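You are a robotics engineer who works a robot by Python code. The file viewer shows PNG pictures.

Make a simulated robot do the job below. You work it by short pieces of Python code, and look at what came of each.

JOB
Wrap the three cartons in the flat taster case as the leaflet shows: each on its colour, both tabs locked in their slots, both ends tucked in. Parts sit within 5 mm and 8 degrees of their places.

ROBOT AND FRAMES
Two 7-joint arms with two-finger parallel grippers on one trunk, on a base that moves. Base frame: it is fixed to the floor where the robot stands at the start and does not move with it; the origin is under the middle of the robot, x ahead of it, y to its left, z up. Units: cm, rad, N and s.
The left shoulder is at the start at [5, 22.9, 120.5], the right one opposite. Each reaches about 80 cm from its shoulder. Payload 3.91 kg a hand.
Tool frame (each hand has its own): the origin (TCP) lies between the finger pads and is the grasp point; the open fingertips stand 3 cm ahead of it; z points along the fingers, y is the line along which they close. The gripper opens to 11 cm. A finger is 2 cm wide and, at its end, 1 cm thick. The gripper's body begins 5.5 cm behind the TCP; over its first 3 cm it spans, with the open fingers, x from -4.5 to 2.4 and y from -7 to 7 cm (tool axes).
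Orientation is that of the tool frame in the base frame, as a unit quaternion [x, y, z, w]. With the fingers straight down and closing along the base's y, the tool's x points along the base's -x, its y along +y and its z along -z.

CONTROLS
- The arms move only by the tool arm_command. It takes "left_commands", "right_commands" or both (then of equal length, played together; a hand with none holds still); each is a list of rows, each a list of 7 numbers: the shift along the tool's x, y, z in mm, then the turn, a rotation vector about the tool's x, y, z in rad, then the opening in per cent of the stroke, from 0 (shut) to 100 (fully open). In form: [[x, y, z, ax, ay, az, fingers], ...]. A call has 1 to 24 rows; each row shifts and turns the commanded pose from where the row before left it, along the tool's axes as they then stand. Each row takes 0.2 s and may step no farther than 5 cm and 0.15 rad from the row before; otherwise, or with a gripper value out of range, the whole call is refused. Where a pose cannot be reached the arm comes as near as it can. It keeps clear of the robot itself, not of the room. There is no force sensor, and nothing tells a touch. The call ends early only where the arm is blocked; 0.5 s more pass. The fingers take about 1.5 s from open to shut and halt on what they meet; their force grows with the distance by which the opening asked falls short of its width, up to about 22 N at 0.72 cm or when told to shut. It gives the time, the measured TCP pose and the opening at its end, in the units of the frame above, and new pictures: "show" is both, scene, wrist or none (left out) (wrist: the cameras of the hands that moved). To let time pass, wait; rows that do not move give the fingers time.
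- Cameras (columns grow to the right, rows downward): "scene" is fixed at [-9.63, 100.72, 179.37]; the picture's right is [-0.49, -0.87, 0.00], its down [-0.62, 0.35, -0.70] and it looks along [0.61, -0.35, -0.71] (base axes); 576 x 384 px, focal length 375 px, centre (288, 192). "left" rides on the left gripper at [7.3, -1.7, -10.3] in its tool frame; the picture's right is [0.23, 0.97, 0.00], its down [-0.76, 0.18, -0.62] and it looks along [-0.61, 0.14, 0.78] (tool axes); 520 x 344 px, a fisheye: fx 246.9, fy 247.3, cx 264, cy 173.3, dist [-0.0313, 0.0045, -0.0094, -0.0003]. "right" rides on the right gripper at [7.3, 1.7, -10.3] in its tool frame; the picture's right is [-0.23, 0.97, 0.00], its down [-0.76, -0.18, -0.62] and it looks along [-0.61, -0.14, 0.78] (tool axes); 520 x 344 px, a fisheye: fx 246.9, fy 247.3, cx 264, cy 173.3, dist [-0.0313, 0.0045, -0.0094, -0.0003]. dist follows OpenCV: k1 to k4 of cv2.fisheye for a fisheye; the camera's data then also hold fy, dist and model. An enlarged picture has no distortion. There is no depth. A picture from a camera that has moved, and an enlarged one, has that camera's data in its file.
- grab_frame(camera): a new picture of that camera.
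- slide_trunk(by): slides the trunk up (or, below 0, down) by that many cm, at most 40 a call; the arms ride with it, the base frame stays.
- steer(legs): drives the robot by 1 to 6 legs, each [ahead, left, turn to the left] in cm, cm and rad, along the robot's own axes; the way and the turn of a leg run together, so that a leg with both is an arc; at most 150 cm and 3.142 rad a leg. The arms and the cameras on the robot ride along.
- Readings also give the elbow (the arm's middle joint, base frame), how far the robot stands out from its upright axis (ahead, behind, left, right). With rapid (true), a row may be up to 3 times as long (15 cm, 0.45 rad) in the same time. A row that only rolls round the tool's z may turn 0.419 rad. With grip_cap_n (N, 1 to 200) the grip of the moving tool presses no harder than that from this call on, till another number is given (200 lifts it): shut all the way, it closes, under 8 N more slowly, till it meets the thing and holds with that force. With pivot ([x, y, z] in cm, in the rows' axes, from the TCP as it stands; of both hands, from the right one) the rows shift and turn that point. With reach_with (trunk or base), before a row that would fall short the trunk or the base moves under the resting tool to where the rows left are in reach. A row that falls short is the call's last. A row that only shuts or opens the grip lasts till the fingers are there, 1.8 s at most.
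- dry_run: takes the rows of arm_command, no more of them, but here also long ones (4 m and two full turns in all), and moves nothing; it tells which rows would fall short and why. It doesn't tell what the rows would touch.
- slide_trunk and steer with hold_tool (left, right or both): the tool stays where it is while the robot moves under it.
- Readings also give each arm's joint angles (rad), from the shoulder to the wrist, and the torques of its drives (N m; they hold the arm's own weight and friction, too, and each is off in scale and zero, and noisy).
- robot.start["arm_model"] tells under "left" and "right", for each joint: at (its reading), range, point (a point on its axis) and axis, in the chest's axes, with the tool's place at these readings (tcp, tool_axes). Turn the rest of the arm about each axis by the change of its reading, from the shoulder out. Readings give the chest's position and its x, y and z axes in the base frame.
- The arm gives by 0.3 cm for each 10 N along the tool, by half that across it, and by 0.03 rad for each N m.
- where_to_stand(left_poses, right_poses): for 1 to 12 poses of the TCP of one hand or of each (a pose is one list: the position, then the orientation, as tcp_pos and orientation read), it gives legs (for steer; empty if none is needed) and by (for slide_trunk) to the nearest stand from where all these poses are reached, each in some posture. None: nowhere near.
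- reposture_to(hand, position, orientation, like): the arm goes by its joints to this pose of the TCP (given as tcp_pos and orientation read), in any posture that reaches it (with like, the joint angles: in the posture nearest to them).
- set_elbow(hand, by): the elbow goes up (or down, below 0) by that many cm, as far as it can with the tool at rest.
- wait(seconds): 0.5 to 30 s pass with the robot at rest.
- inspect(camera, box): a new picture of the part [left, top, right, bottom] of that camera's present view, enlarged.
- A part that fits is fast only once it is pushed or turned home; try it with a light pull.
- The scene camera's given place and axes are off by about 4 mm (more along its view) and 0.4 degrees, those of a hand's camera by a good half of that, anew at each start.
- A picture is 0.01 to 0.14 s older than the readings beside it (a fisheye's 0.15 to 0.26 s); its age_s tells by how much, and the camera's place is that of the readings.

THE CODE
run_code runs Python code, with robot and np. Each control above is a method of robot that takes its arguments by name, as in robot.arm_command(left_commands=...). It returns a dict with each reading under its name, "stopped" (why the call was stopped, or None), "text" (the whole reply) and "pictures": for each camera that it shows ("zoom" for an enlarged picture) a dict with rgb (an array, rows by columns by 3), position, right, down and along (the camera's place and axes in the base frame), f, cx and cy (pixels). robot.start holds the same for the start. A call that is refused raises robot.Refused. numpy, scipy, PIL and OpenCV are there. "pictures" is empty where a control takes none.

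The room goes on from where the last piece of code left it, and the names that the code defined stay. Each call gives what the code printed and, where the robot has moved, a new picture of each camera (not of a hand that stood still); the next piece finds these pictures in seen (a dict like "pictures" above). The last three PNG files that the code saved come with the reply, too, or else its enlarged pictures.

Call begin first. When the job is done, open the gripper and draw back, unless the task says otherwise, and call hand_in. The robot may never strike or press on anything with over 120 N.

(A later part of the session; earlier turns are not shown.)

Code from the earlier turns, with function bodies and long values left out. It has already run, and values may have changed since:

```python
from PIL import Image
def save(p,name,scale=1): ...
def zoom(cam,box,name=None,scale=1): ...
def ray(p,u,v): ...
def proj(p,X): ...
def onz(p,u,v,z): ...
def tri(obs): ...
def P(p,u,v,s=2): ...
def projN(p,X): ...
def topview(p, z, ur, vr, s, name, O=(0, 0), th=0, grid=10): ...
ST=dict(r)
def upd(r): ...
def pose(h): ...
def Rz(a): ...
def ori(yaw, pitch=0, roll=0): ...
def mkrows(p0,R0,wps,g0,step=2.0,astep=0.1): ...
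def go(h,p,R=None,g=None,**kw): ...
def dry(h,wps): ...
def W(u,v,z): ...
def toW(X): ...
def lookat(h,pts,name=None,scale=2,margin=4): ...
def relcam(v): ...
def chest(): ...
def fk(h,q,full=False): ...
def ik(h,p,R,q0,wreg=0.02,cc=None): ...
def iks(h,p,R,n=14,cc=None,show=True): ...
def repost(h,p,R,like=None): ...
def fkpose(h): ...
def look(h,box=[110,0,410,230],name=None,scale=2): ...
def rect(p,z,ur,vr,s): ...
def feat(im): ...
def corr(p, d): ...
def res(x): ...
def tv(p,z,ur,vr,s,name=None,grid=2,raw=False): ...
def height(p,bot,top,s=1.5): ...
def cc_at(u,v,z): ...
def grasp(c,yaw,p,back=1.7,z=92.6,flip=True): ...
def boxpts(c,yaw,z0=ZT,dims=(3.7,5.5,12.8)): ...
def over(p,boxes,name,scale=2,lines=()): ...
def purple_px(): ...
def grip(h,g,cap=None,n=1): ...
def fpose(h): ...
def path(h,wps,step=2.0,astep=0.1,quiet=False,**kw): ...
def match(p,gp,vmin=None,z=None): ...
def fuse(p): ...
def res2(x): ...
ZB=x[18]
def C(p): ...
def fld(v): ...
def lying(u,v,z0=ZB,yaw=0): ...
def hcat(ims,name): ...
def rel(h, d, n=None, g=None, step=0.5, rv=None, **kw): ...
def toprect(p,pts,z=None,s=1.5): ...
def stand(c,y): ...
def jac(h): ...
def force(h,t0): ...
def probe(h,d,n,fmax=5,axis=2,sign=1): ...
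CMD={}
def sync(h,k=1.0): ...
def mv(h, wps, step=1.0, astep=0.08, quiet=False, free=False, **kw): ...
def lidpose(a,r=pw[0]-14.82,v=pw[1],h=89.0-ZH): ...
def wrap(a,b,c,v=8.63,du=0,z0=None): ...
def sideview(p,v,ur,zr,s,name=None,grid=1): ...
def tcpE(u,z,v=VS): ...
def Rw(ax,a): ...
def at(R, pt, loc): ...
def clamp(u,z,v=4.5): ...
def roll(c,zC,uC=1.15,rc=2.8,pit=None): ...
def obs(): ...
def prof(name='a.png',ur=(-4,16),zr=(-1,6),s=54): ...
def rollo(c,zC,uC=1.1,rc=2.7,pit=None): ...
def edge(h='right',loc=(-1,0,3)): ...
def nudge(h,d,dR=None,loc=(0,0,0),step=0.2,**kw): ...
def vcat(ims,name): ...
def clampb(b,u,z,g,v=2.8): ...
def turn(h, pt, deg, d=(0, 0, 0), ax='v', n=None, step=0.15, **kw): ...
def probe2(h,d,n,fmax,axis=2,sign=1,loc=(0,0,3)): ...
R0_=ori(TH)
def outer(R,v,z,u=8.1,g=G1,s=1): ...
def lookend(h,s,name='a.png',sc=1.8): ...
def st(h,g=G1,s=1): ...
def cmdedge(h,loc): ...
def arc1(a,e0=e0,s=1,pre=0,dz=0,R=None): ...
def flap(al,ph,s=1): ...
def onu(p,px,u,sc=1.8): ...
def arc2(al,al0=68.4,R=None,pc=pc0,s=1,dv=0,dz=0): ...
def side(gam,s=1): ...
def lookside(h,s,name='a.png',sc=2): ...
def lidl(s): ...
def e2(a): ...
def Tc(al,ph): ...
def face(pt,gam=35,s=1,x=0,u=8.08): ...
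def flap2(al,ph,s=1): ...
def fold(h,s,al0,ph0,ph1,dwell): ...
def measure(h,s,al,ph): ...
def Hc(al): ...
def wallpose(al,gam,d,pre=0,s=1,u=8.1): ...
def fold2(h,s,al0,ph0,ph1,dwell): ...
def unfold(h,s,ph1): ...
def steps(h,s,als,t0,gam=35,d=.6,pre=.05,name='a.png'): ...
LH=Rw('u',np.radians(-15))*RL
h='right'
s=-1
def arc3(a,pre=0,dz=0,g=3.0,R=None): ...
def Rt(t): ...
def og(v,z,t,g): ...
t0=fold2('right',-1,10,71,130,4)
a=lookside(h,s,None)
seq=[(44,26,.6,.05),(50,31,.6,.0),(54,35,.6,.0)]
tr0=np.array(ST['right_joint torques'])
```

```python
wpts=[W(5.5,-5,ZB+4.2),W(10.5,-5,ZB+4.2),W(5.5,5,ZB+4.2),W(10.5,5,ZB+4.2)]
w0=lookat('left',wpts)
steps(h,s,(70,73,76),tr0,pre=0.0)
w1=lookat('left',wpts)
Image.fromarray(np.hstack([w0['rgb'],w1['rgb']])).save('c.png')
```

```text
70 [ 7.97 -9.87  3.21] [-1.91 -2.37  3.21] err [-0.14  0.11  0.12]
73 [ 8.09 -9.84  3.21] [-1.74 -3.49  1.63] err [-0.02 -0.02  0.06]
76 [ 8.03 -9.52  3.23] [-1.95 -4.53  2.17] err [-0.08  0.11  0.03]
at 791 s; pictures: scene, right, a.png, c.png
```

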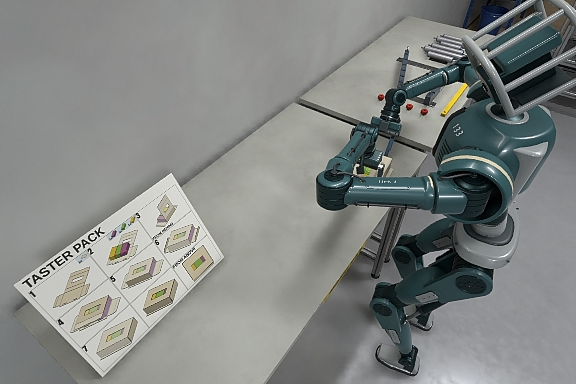

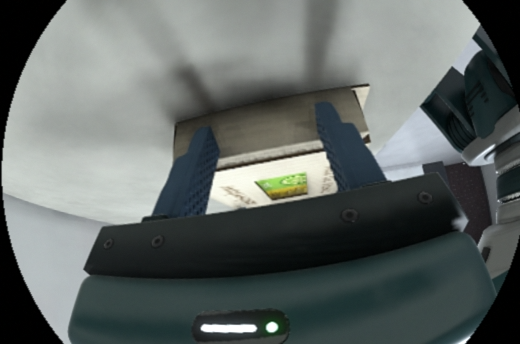

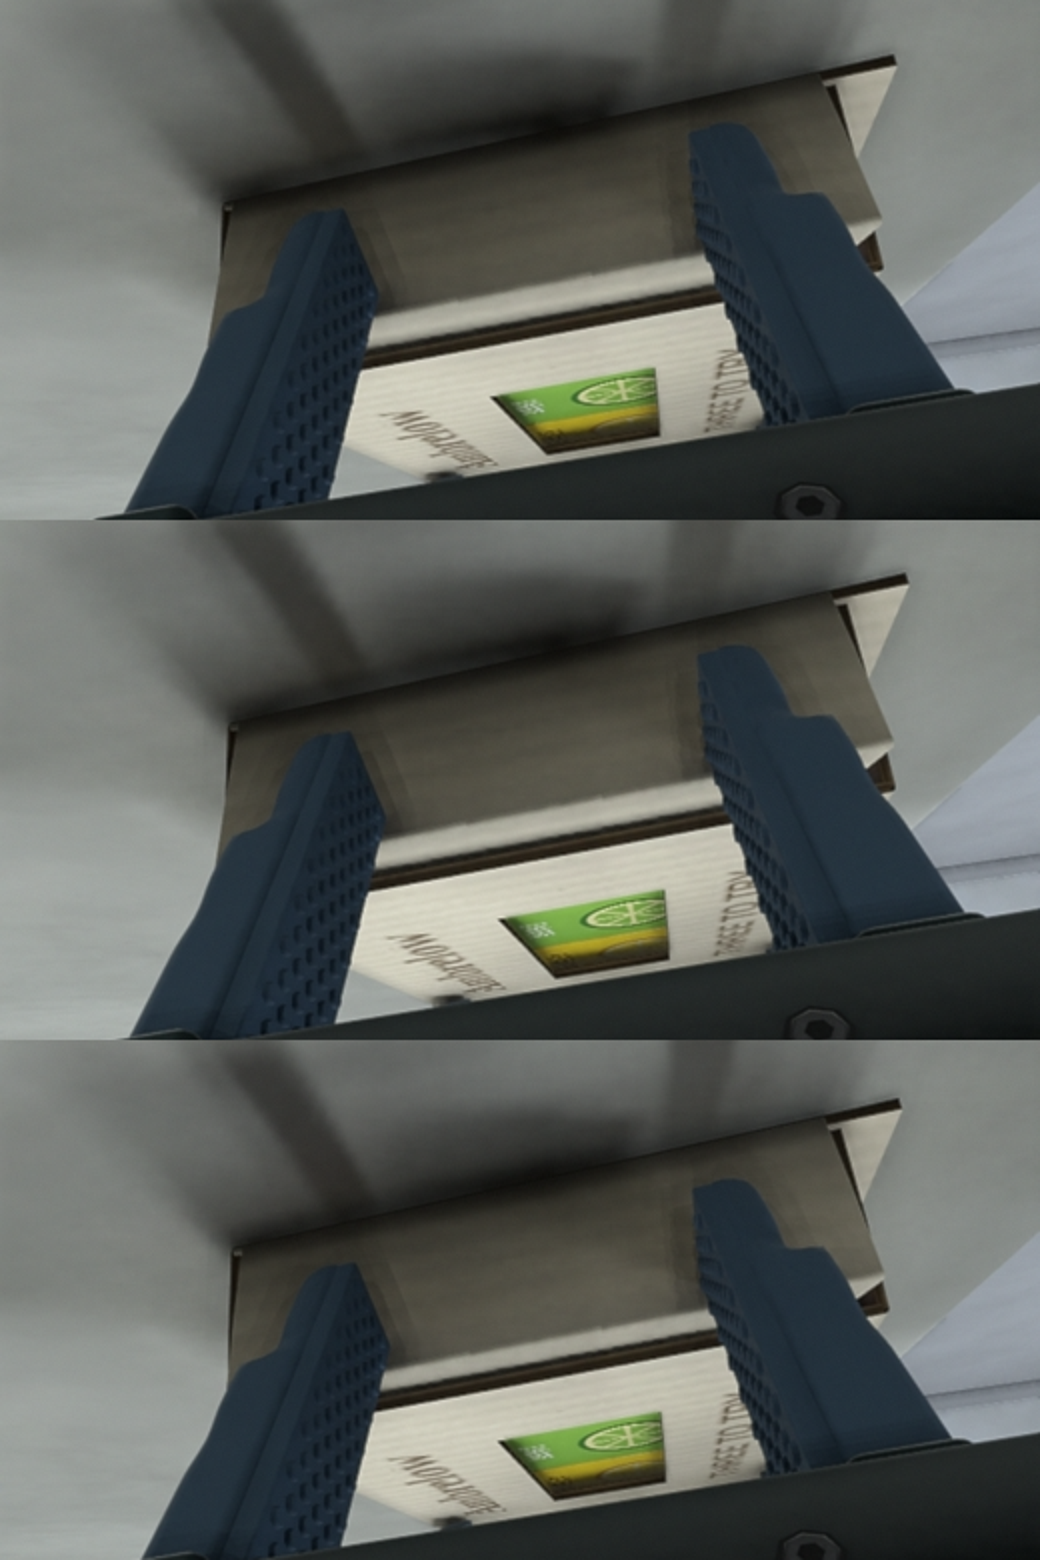

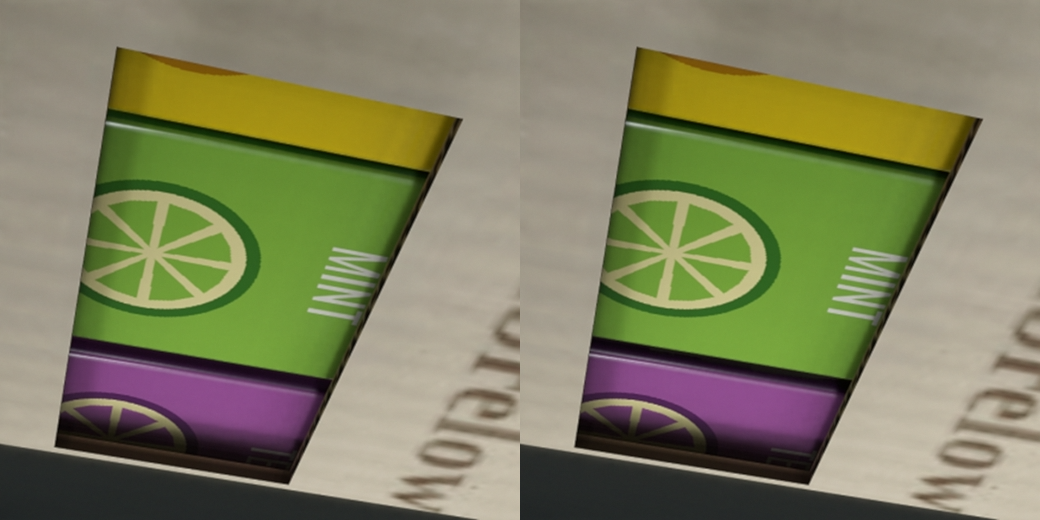

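```python
steps(h,s,(80,84,87),tr0,pre=0.0)
w1=lookat('left',wpts)
Image.fromarray(np.hstack([w0['rgb'],w1['rgb']])).save('c.png')
```

```text
80 [ 8.08 -9.21  3.39] [-1.9  -4.65  2.5 ] err [-0.02  0.18  0.12]
84 [ 7.99 -9.05  3.47] [-1.9  -4.36  2.51] err [-0.12  0.1   0.16]
87 [ 7.99 -8.97  3.46] [-1.94 -4.71  2.66] err [-0.11 -0.    0.12]
at 795 s; pictures: scene, right, a.png, c.png
```

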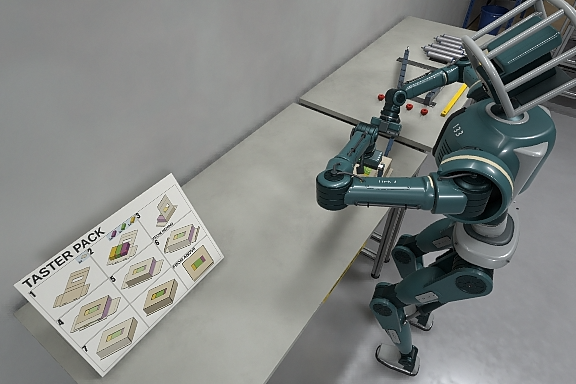

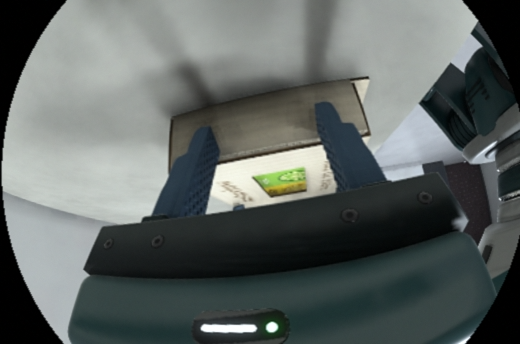

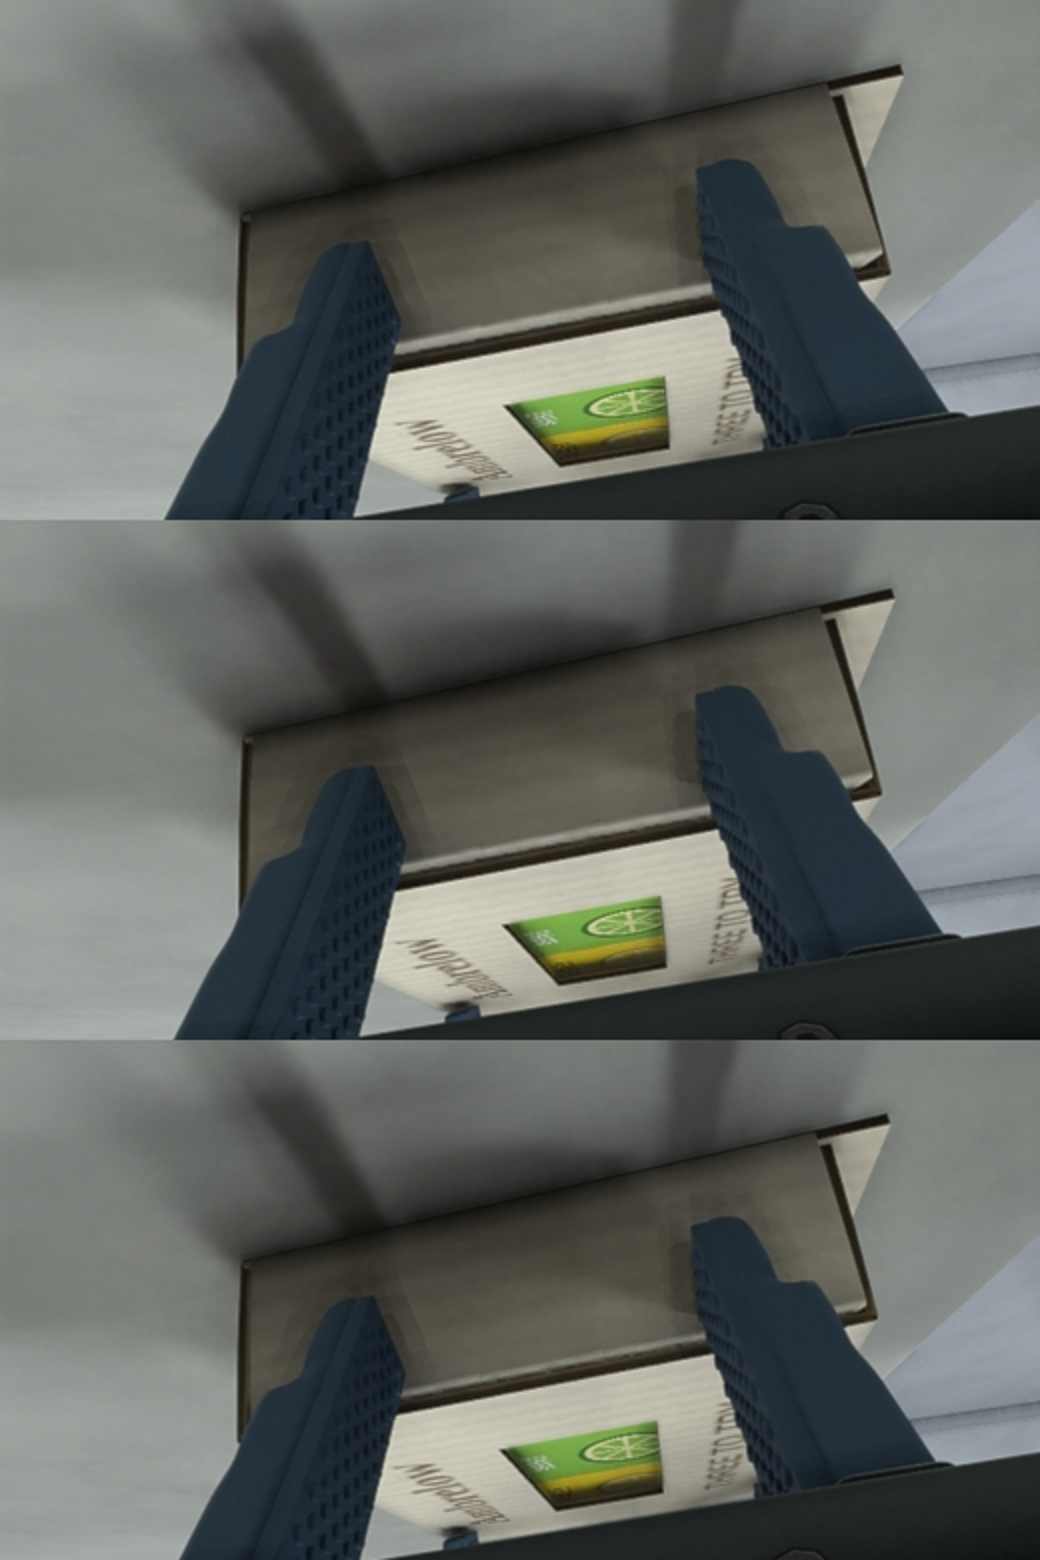

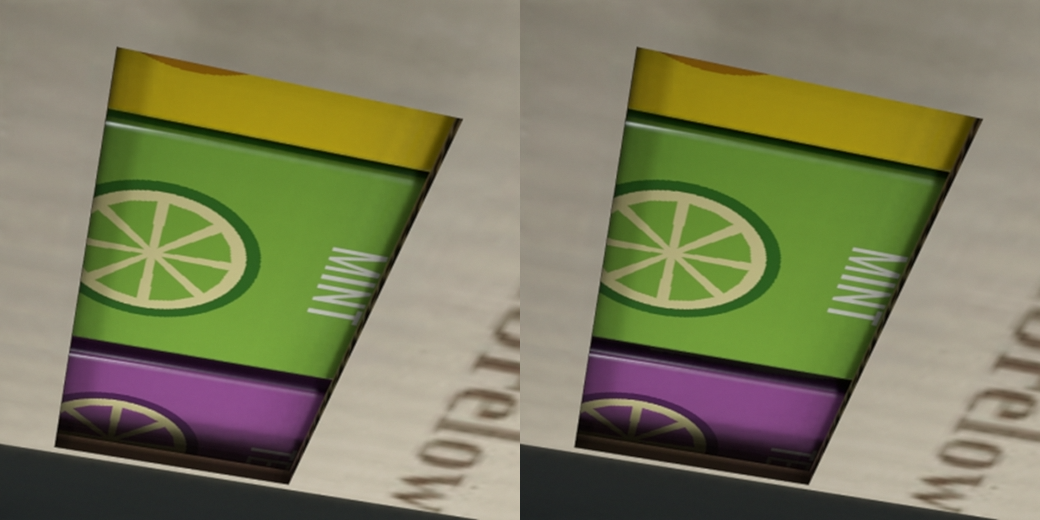

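```python
for i in range(10):
    nudge(h,(0,0.1,0),quiet=True);upd(robot.wait(seconds=0.5))
    F=force(h,tr0);print(i,edge(h,(-1,0,3)),F,'err',toW(fpose(h)[0])-toW(CMD[h][0]))
    if -F[1]>16: break
a=lookside(h,s,'a.png')
w1=lookat('left',wpts)
Image.fromarray(np.hstack([w0['rgb'],w1['rgb']])).save('c.png')
```

```text
0 [ 8.05 -9.    3.4 ] [-1.71 -6.74  2.75] err [-0.06 -0.13  0.07]
1 [ 8.07 -8.98  3.4 ] [-1.89 -8.99  2.96] err [-0.04 -0.2   0.08]
2 [ 8.07 -8.98  3.4 ] [-2.   -8.79  3.15] err [-0.04 -0.3   0.08]
3 [ 8.19 -9.01  3.47] [ -2.37 -13.41   2.97] err [ 0.07 -0.42  0.16]
4 [ 8.15 -8.97  3.45] [ -2.36 -15.3    2.69] err [ 0.04 -0.48  0.15]
5 [ 8.17 -8.97  3.42] [ -3.39 -16.61   2.9 ] err [ 0.06 -0.58  0.12]
at 800 s; pictures: scene, a.png, c.png
```

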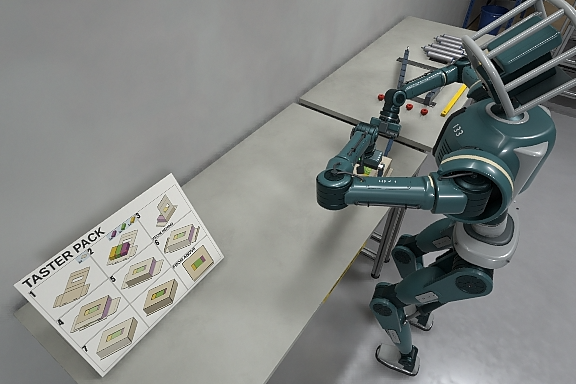

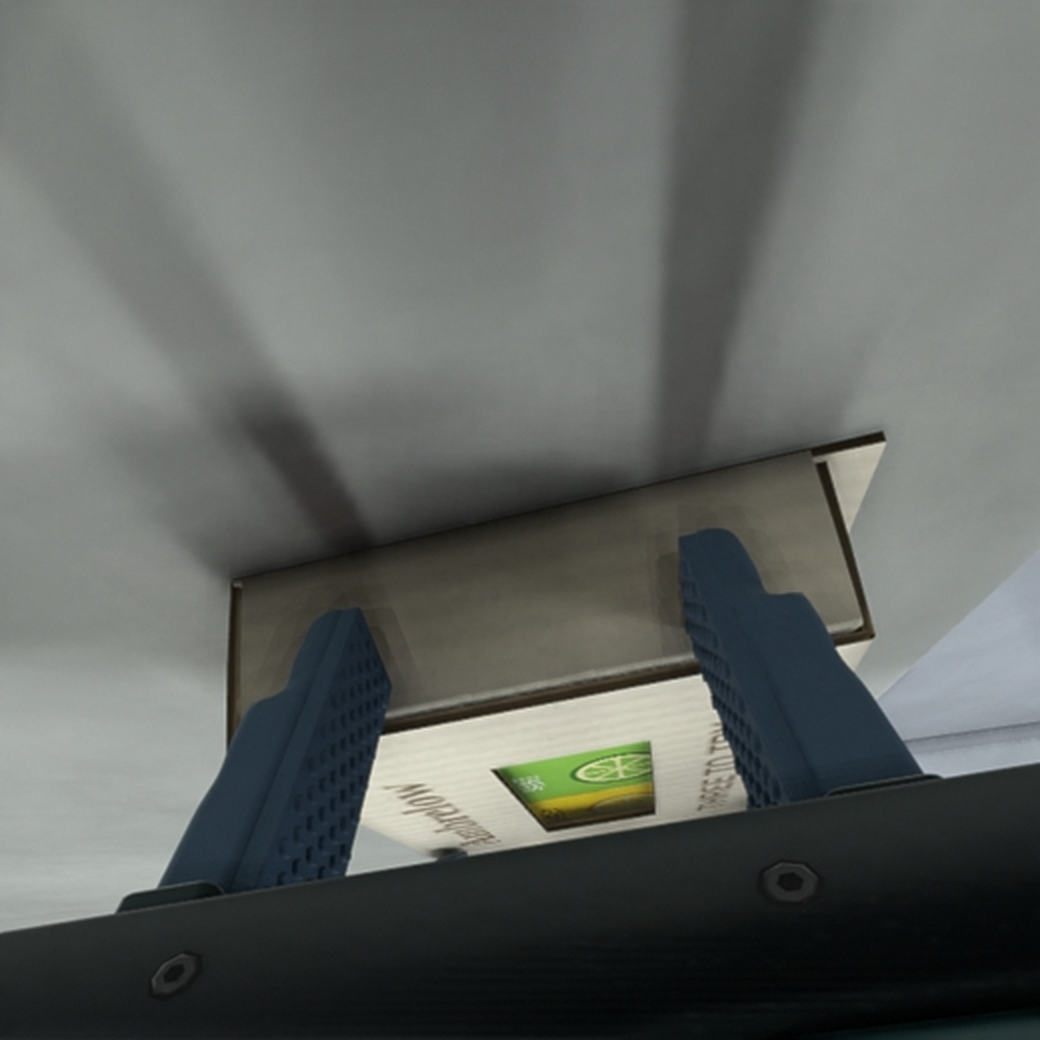

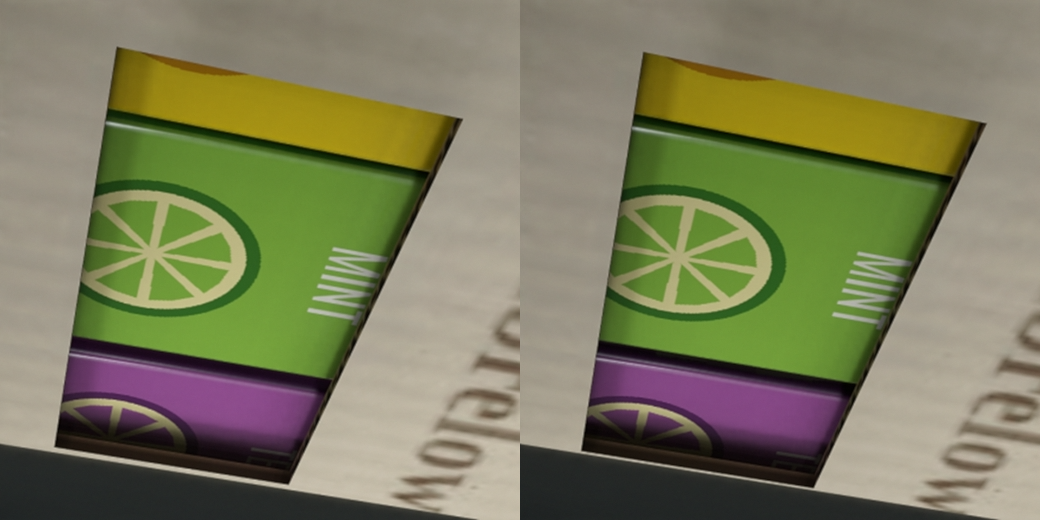

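```python
nudge(h,(0,-0.1,0),quiet=True);upd(robot.wait(seconds=8));print(edge(h,(-1,0,3)),force(h,tr0))
for i in range(4):
    nudge(h,(0,-0.2,0),quiet=True);print(i,edge(h,(-1,0,3)),force(h,tr0))
nudge(h,(0,-1.0,0),step=0.3)
mv(h,[face((13,4),s=s)],step=0.8,free=True)
upd(robot.wait(seconds=1))
a=lookside(h,s,'a.png')
mv(h,[(W(8.08,s*19,96),side(15,s)),(W(6,s*12,96),R0_)],step=1.5,astep=0.14,free=True)
upd(robot.wait(seconds=0.6))
b=lookat(h,[W(0.,s*6,ZB+4.3),W(0.,s*11,ZB),W(6,s*11,ZB),W(6,s*6,ZB+4.3)],'b.png',1.8)
```

```text
[ 8.17 -8.9   3.45] [ -1.78 -12.74   2.4 ]
0 [ 8.15 -8.94  3.4 ] [-2.11 -8.29  2.47]
1 [ 8.18 -8.95  3.46] [-1.86 -5.04  3.19]
2 [ 8.14 -8.96  3.44] [-0.41 -1.86  2.12]
3 [ 8.16 -9.04  3.5 ] [-1.38  1.39  3.14]
right at [  8.08 -12.65  91.68] err [-0.02  0.15  0.08] rot [ 1. -2. -0.] gap 6.11
right at [  8.07 -14.55  92.92] err [-0.01  0.17  0.09] rot [ 1. -5. -0.] gap 6.11
right at [  5.98 -12.    95.92] err [-0.02 -0.   -0.08] rot [0. 0. 0.] gap 6.11
at 818 s; pictures: scene, right, a.png, b.png
```

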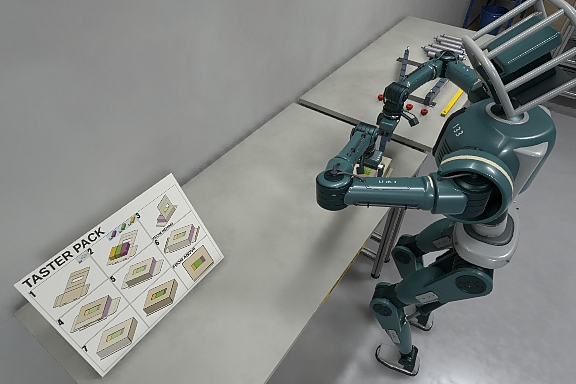

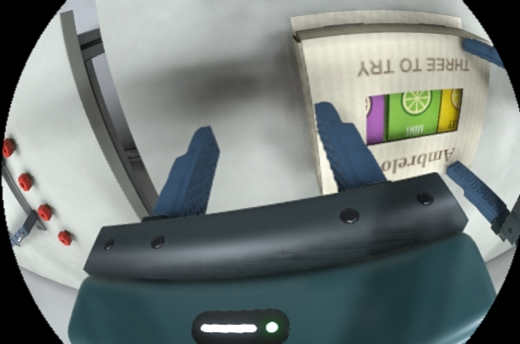

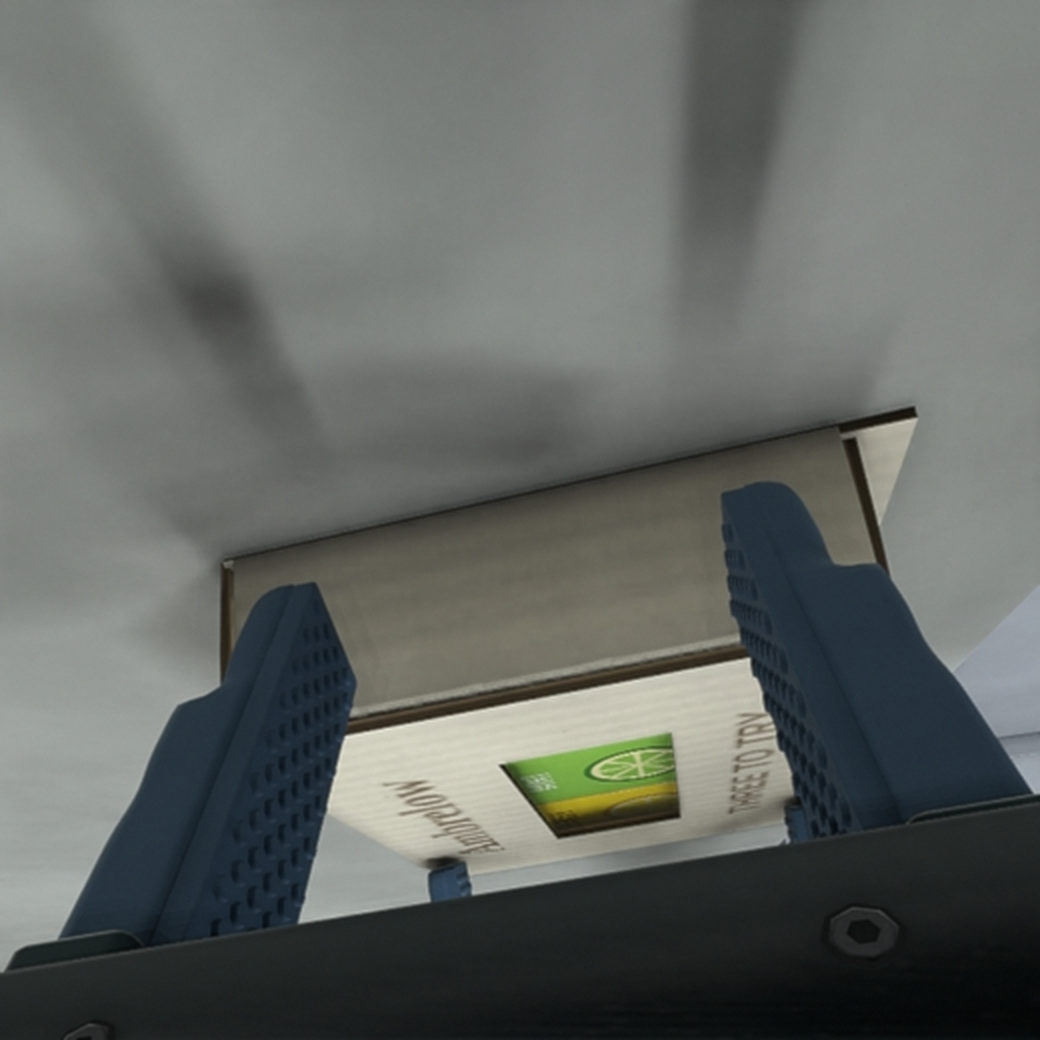

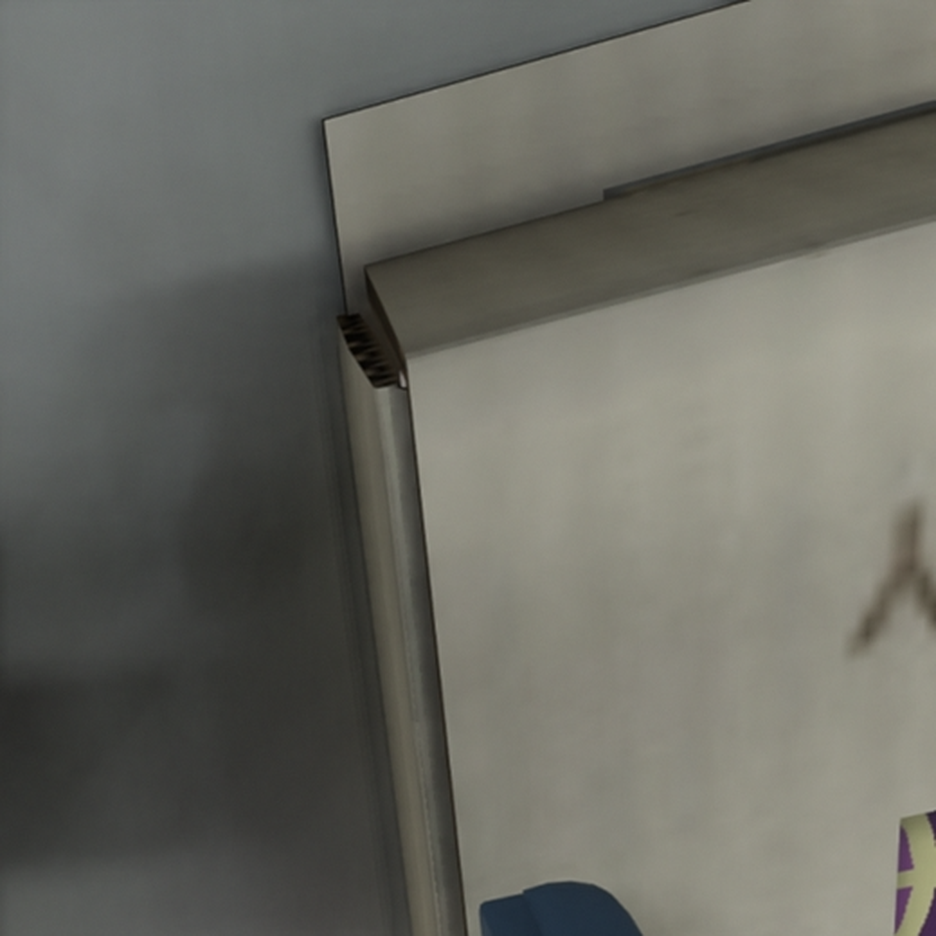

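```python
h='left'
nudge(h,(0,0,1.0),step=0.25,quiet=True);nudge(h,(0,0,2.5),step=0.6,free=True)
mv(h,[(W(8,16,99),LH),(W(6,26,101),R0_)],step=1.5,astep=0.14,free=True)
upd(robot.wait(seconds=3))
c=lookat('scene',[W(-2,-10,ZB),W(-2,10,ZB),W(17,10,ZB+5),W(17,-10,ZB+5)],'c.png',2)
z=look('scene',[10,170,230,380],'a.png',2)
b=lookat('right',[W(0.,-10,ZB+4.3),W(0.,9,ZB),W(15,9,ZB+4),W(15,-9,ZB+4.3)],'b.png',2)
```

```text
left at [ 8.05  5.75 96.13] err [-0.11  0.12  0.11] rot [-1.  1.  2.] gap 11.01
left at [  5.95  25.96 101.17] err [-0.05 -0.04  0.17] rot [-0. -1. -3.] gap 11.01
at 828 s; pictures: scene, left, c.png, a.png, b.png
```

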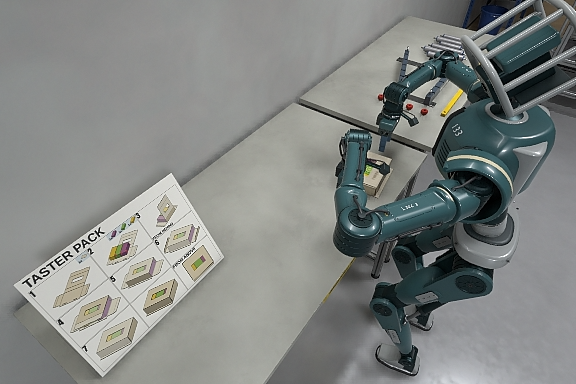

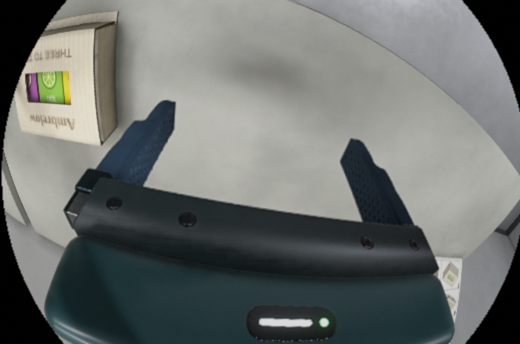

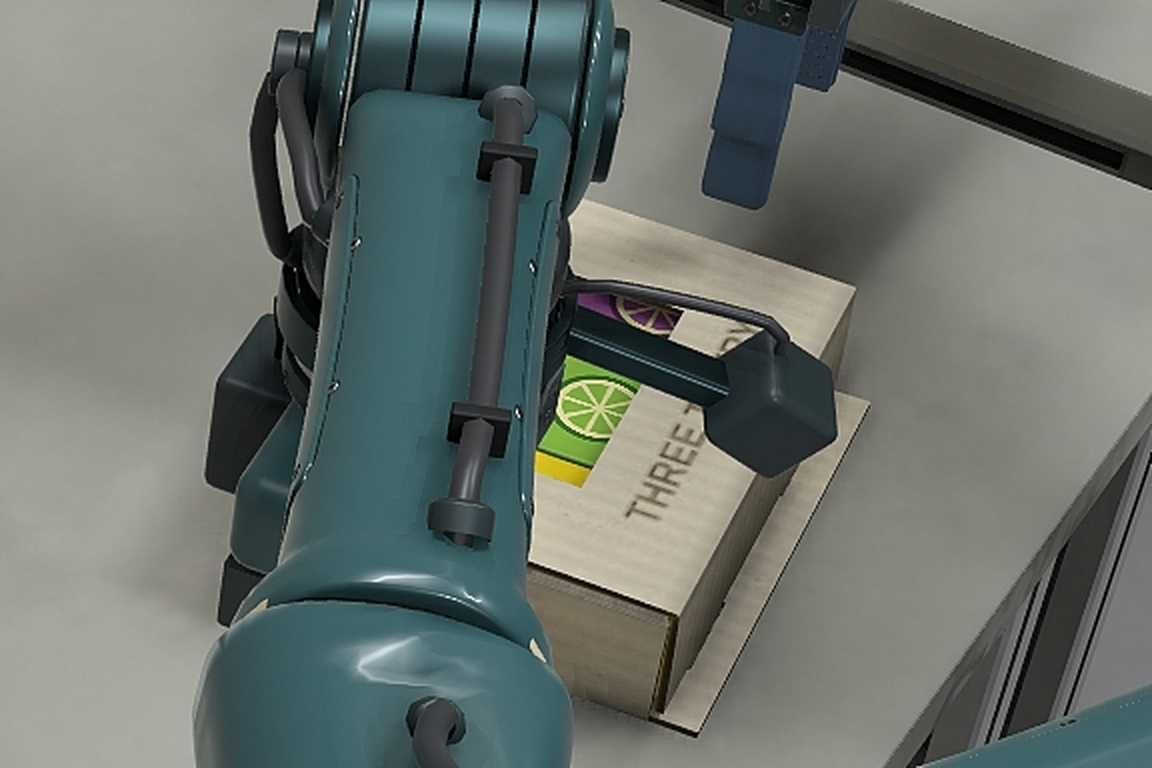

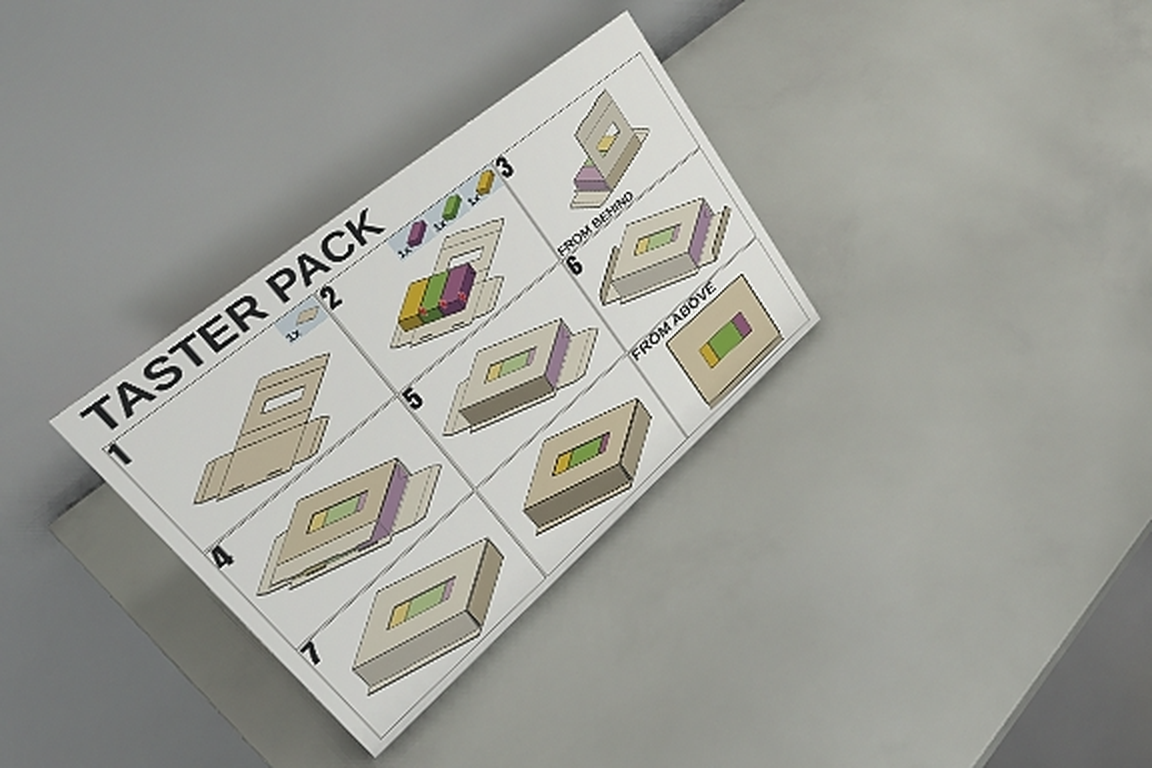

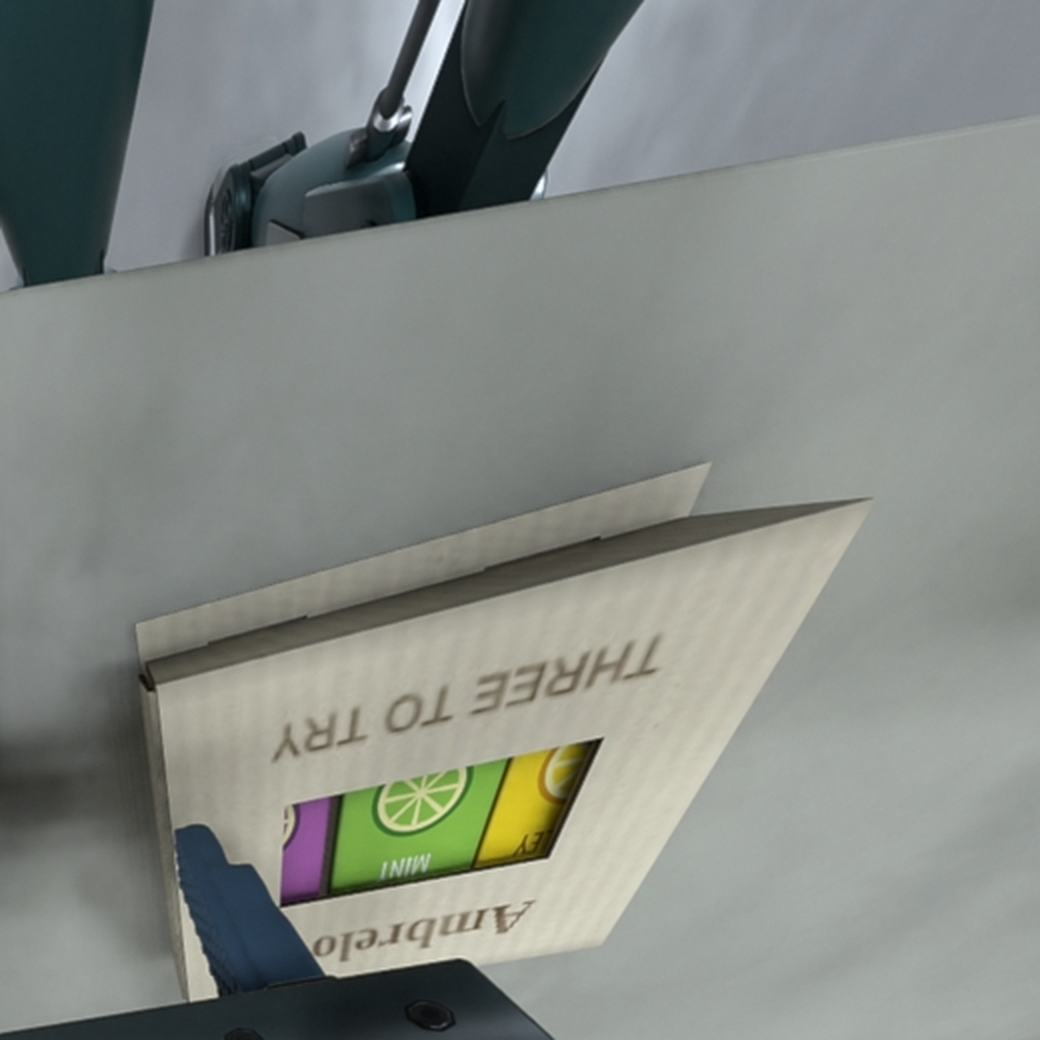

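```python
s=-1
b=lookat('right',[W(0.,s*6,ZB+4.3),W(0.,s*11,ZB),W(6,s*11,ZB),W(6,s*6,ZB+4.3)],'b.png',1.8)
c=lookat('scene',[W(-1,0,ZB),W(-1,10,ZB),W(4,10,ZB+5),W(4,0,ZB+5)],'c.png',2,margin=1)
a=lookat('left',[W(-1,-2,ZB),W(-1,10,ZB),W(15,10,ZB+5),W(15,0,ZB+5)],'a.png',2,margin=1)
```

```text
at 828 s; pictures: b.png, c.png, a.png
```

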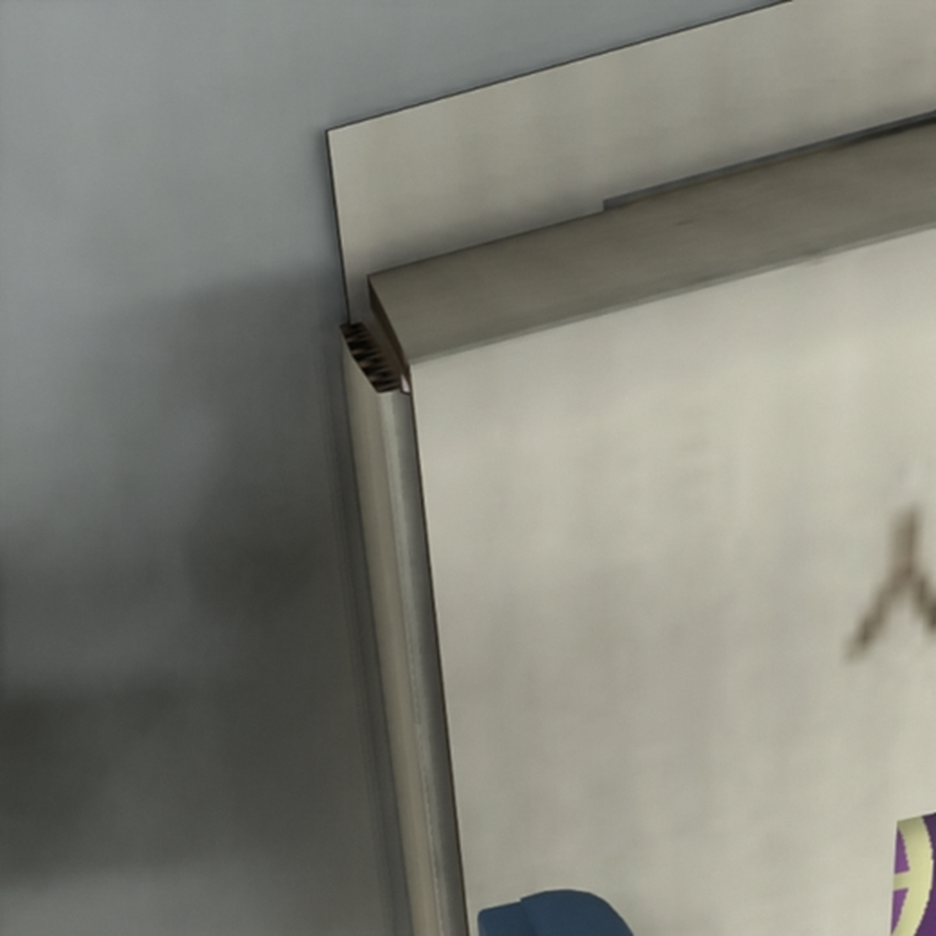

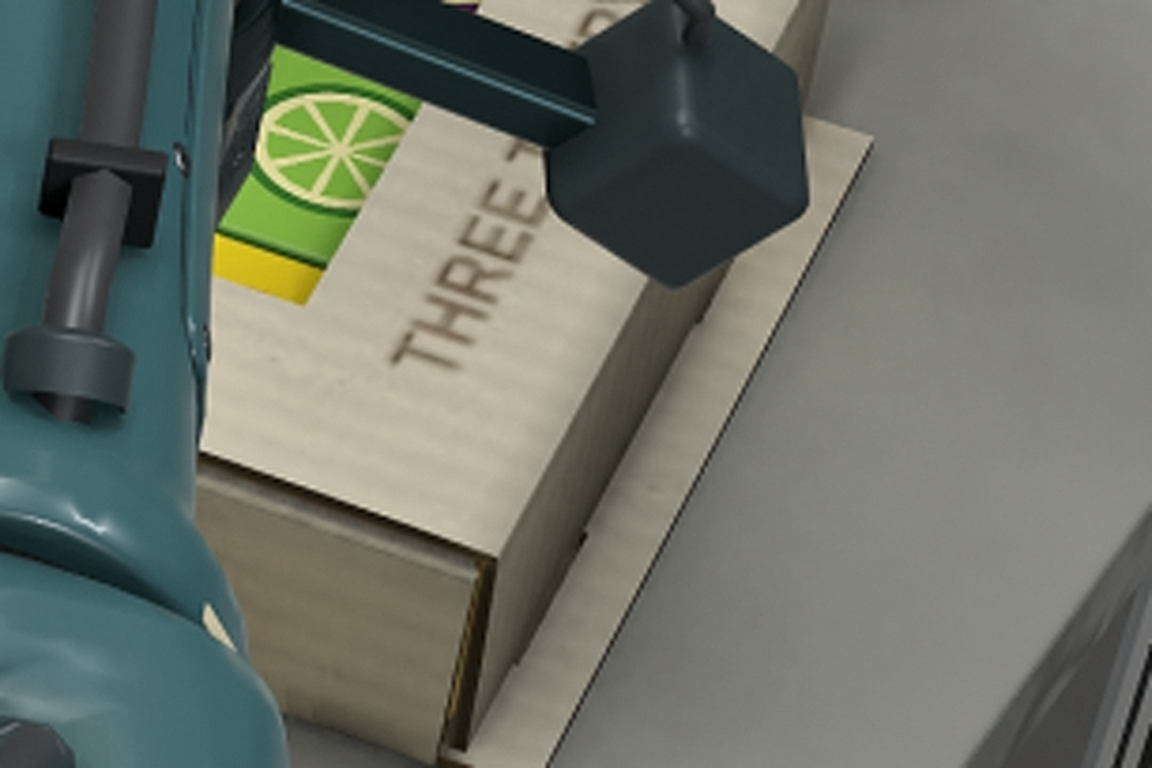

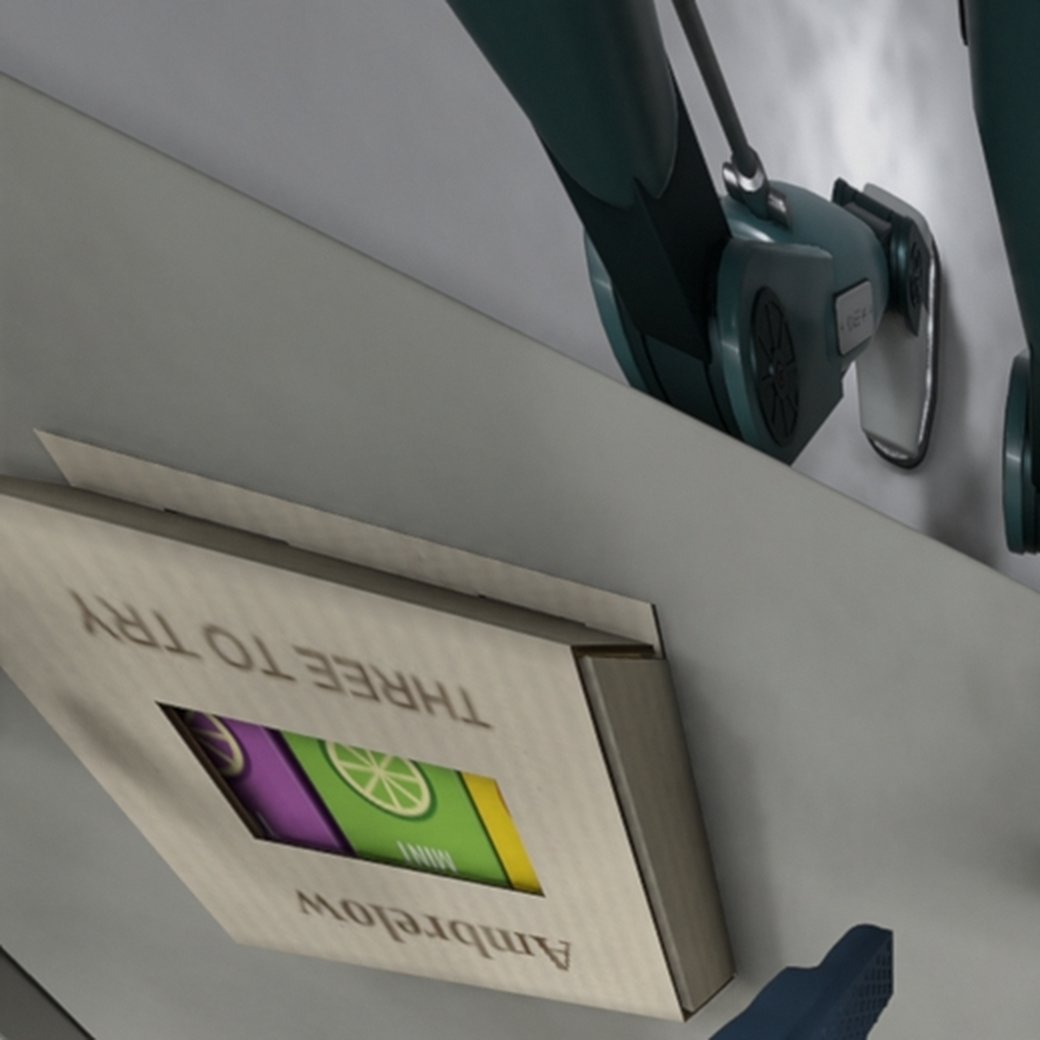

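```python
h='right'
over(b,[],'b.png',1.8,[flap2(90,90,-1),flap2(82,90,-1)])
grip(h,100)
mv(h,[(W(6,-12,99),R0_),(W(11,-1.5,99),R0_)],step=1.5,free=True)
upd(robot.wait(seconds=0.8))
p=lookat('right',[W(-0.5,-10,ZB+4.3),W(-0.5,10,ZB+4.3),W(15,10,ZB+4),W(15,-10,ZB+4.3)],'a.png',2)
tv(p,ZB+3.55,(-1,16),(-10,10),50,'c.png',1)
```

```text
right gap 10.96 None
right at [11.08 -1.39 99.18] err [0.08 0.11 0.18] rot [-1.  2.  3.] gap 10.96
at 833 s; pictures: scene, right, b.png, a.png, c.png
```

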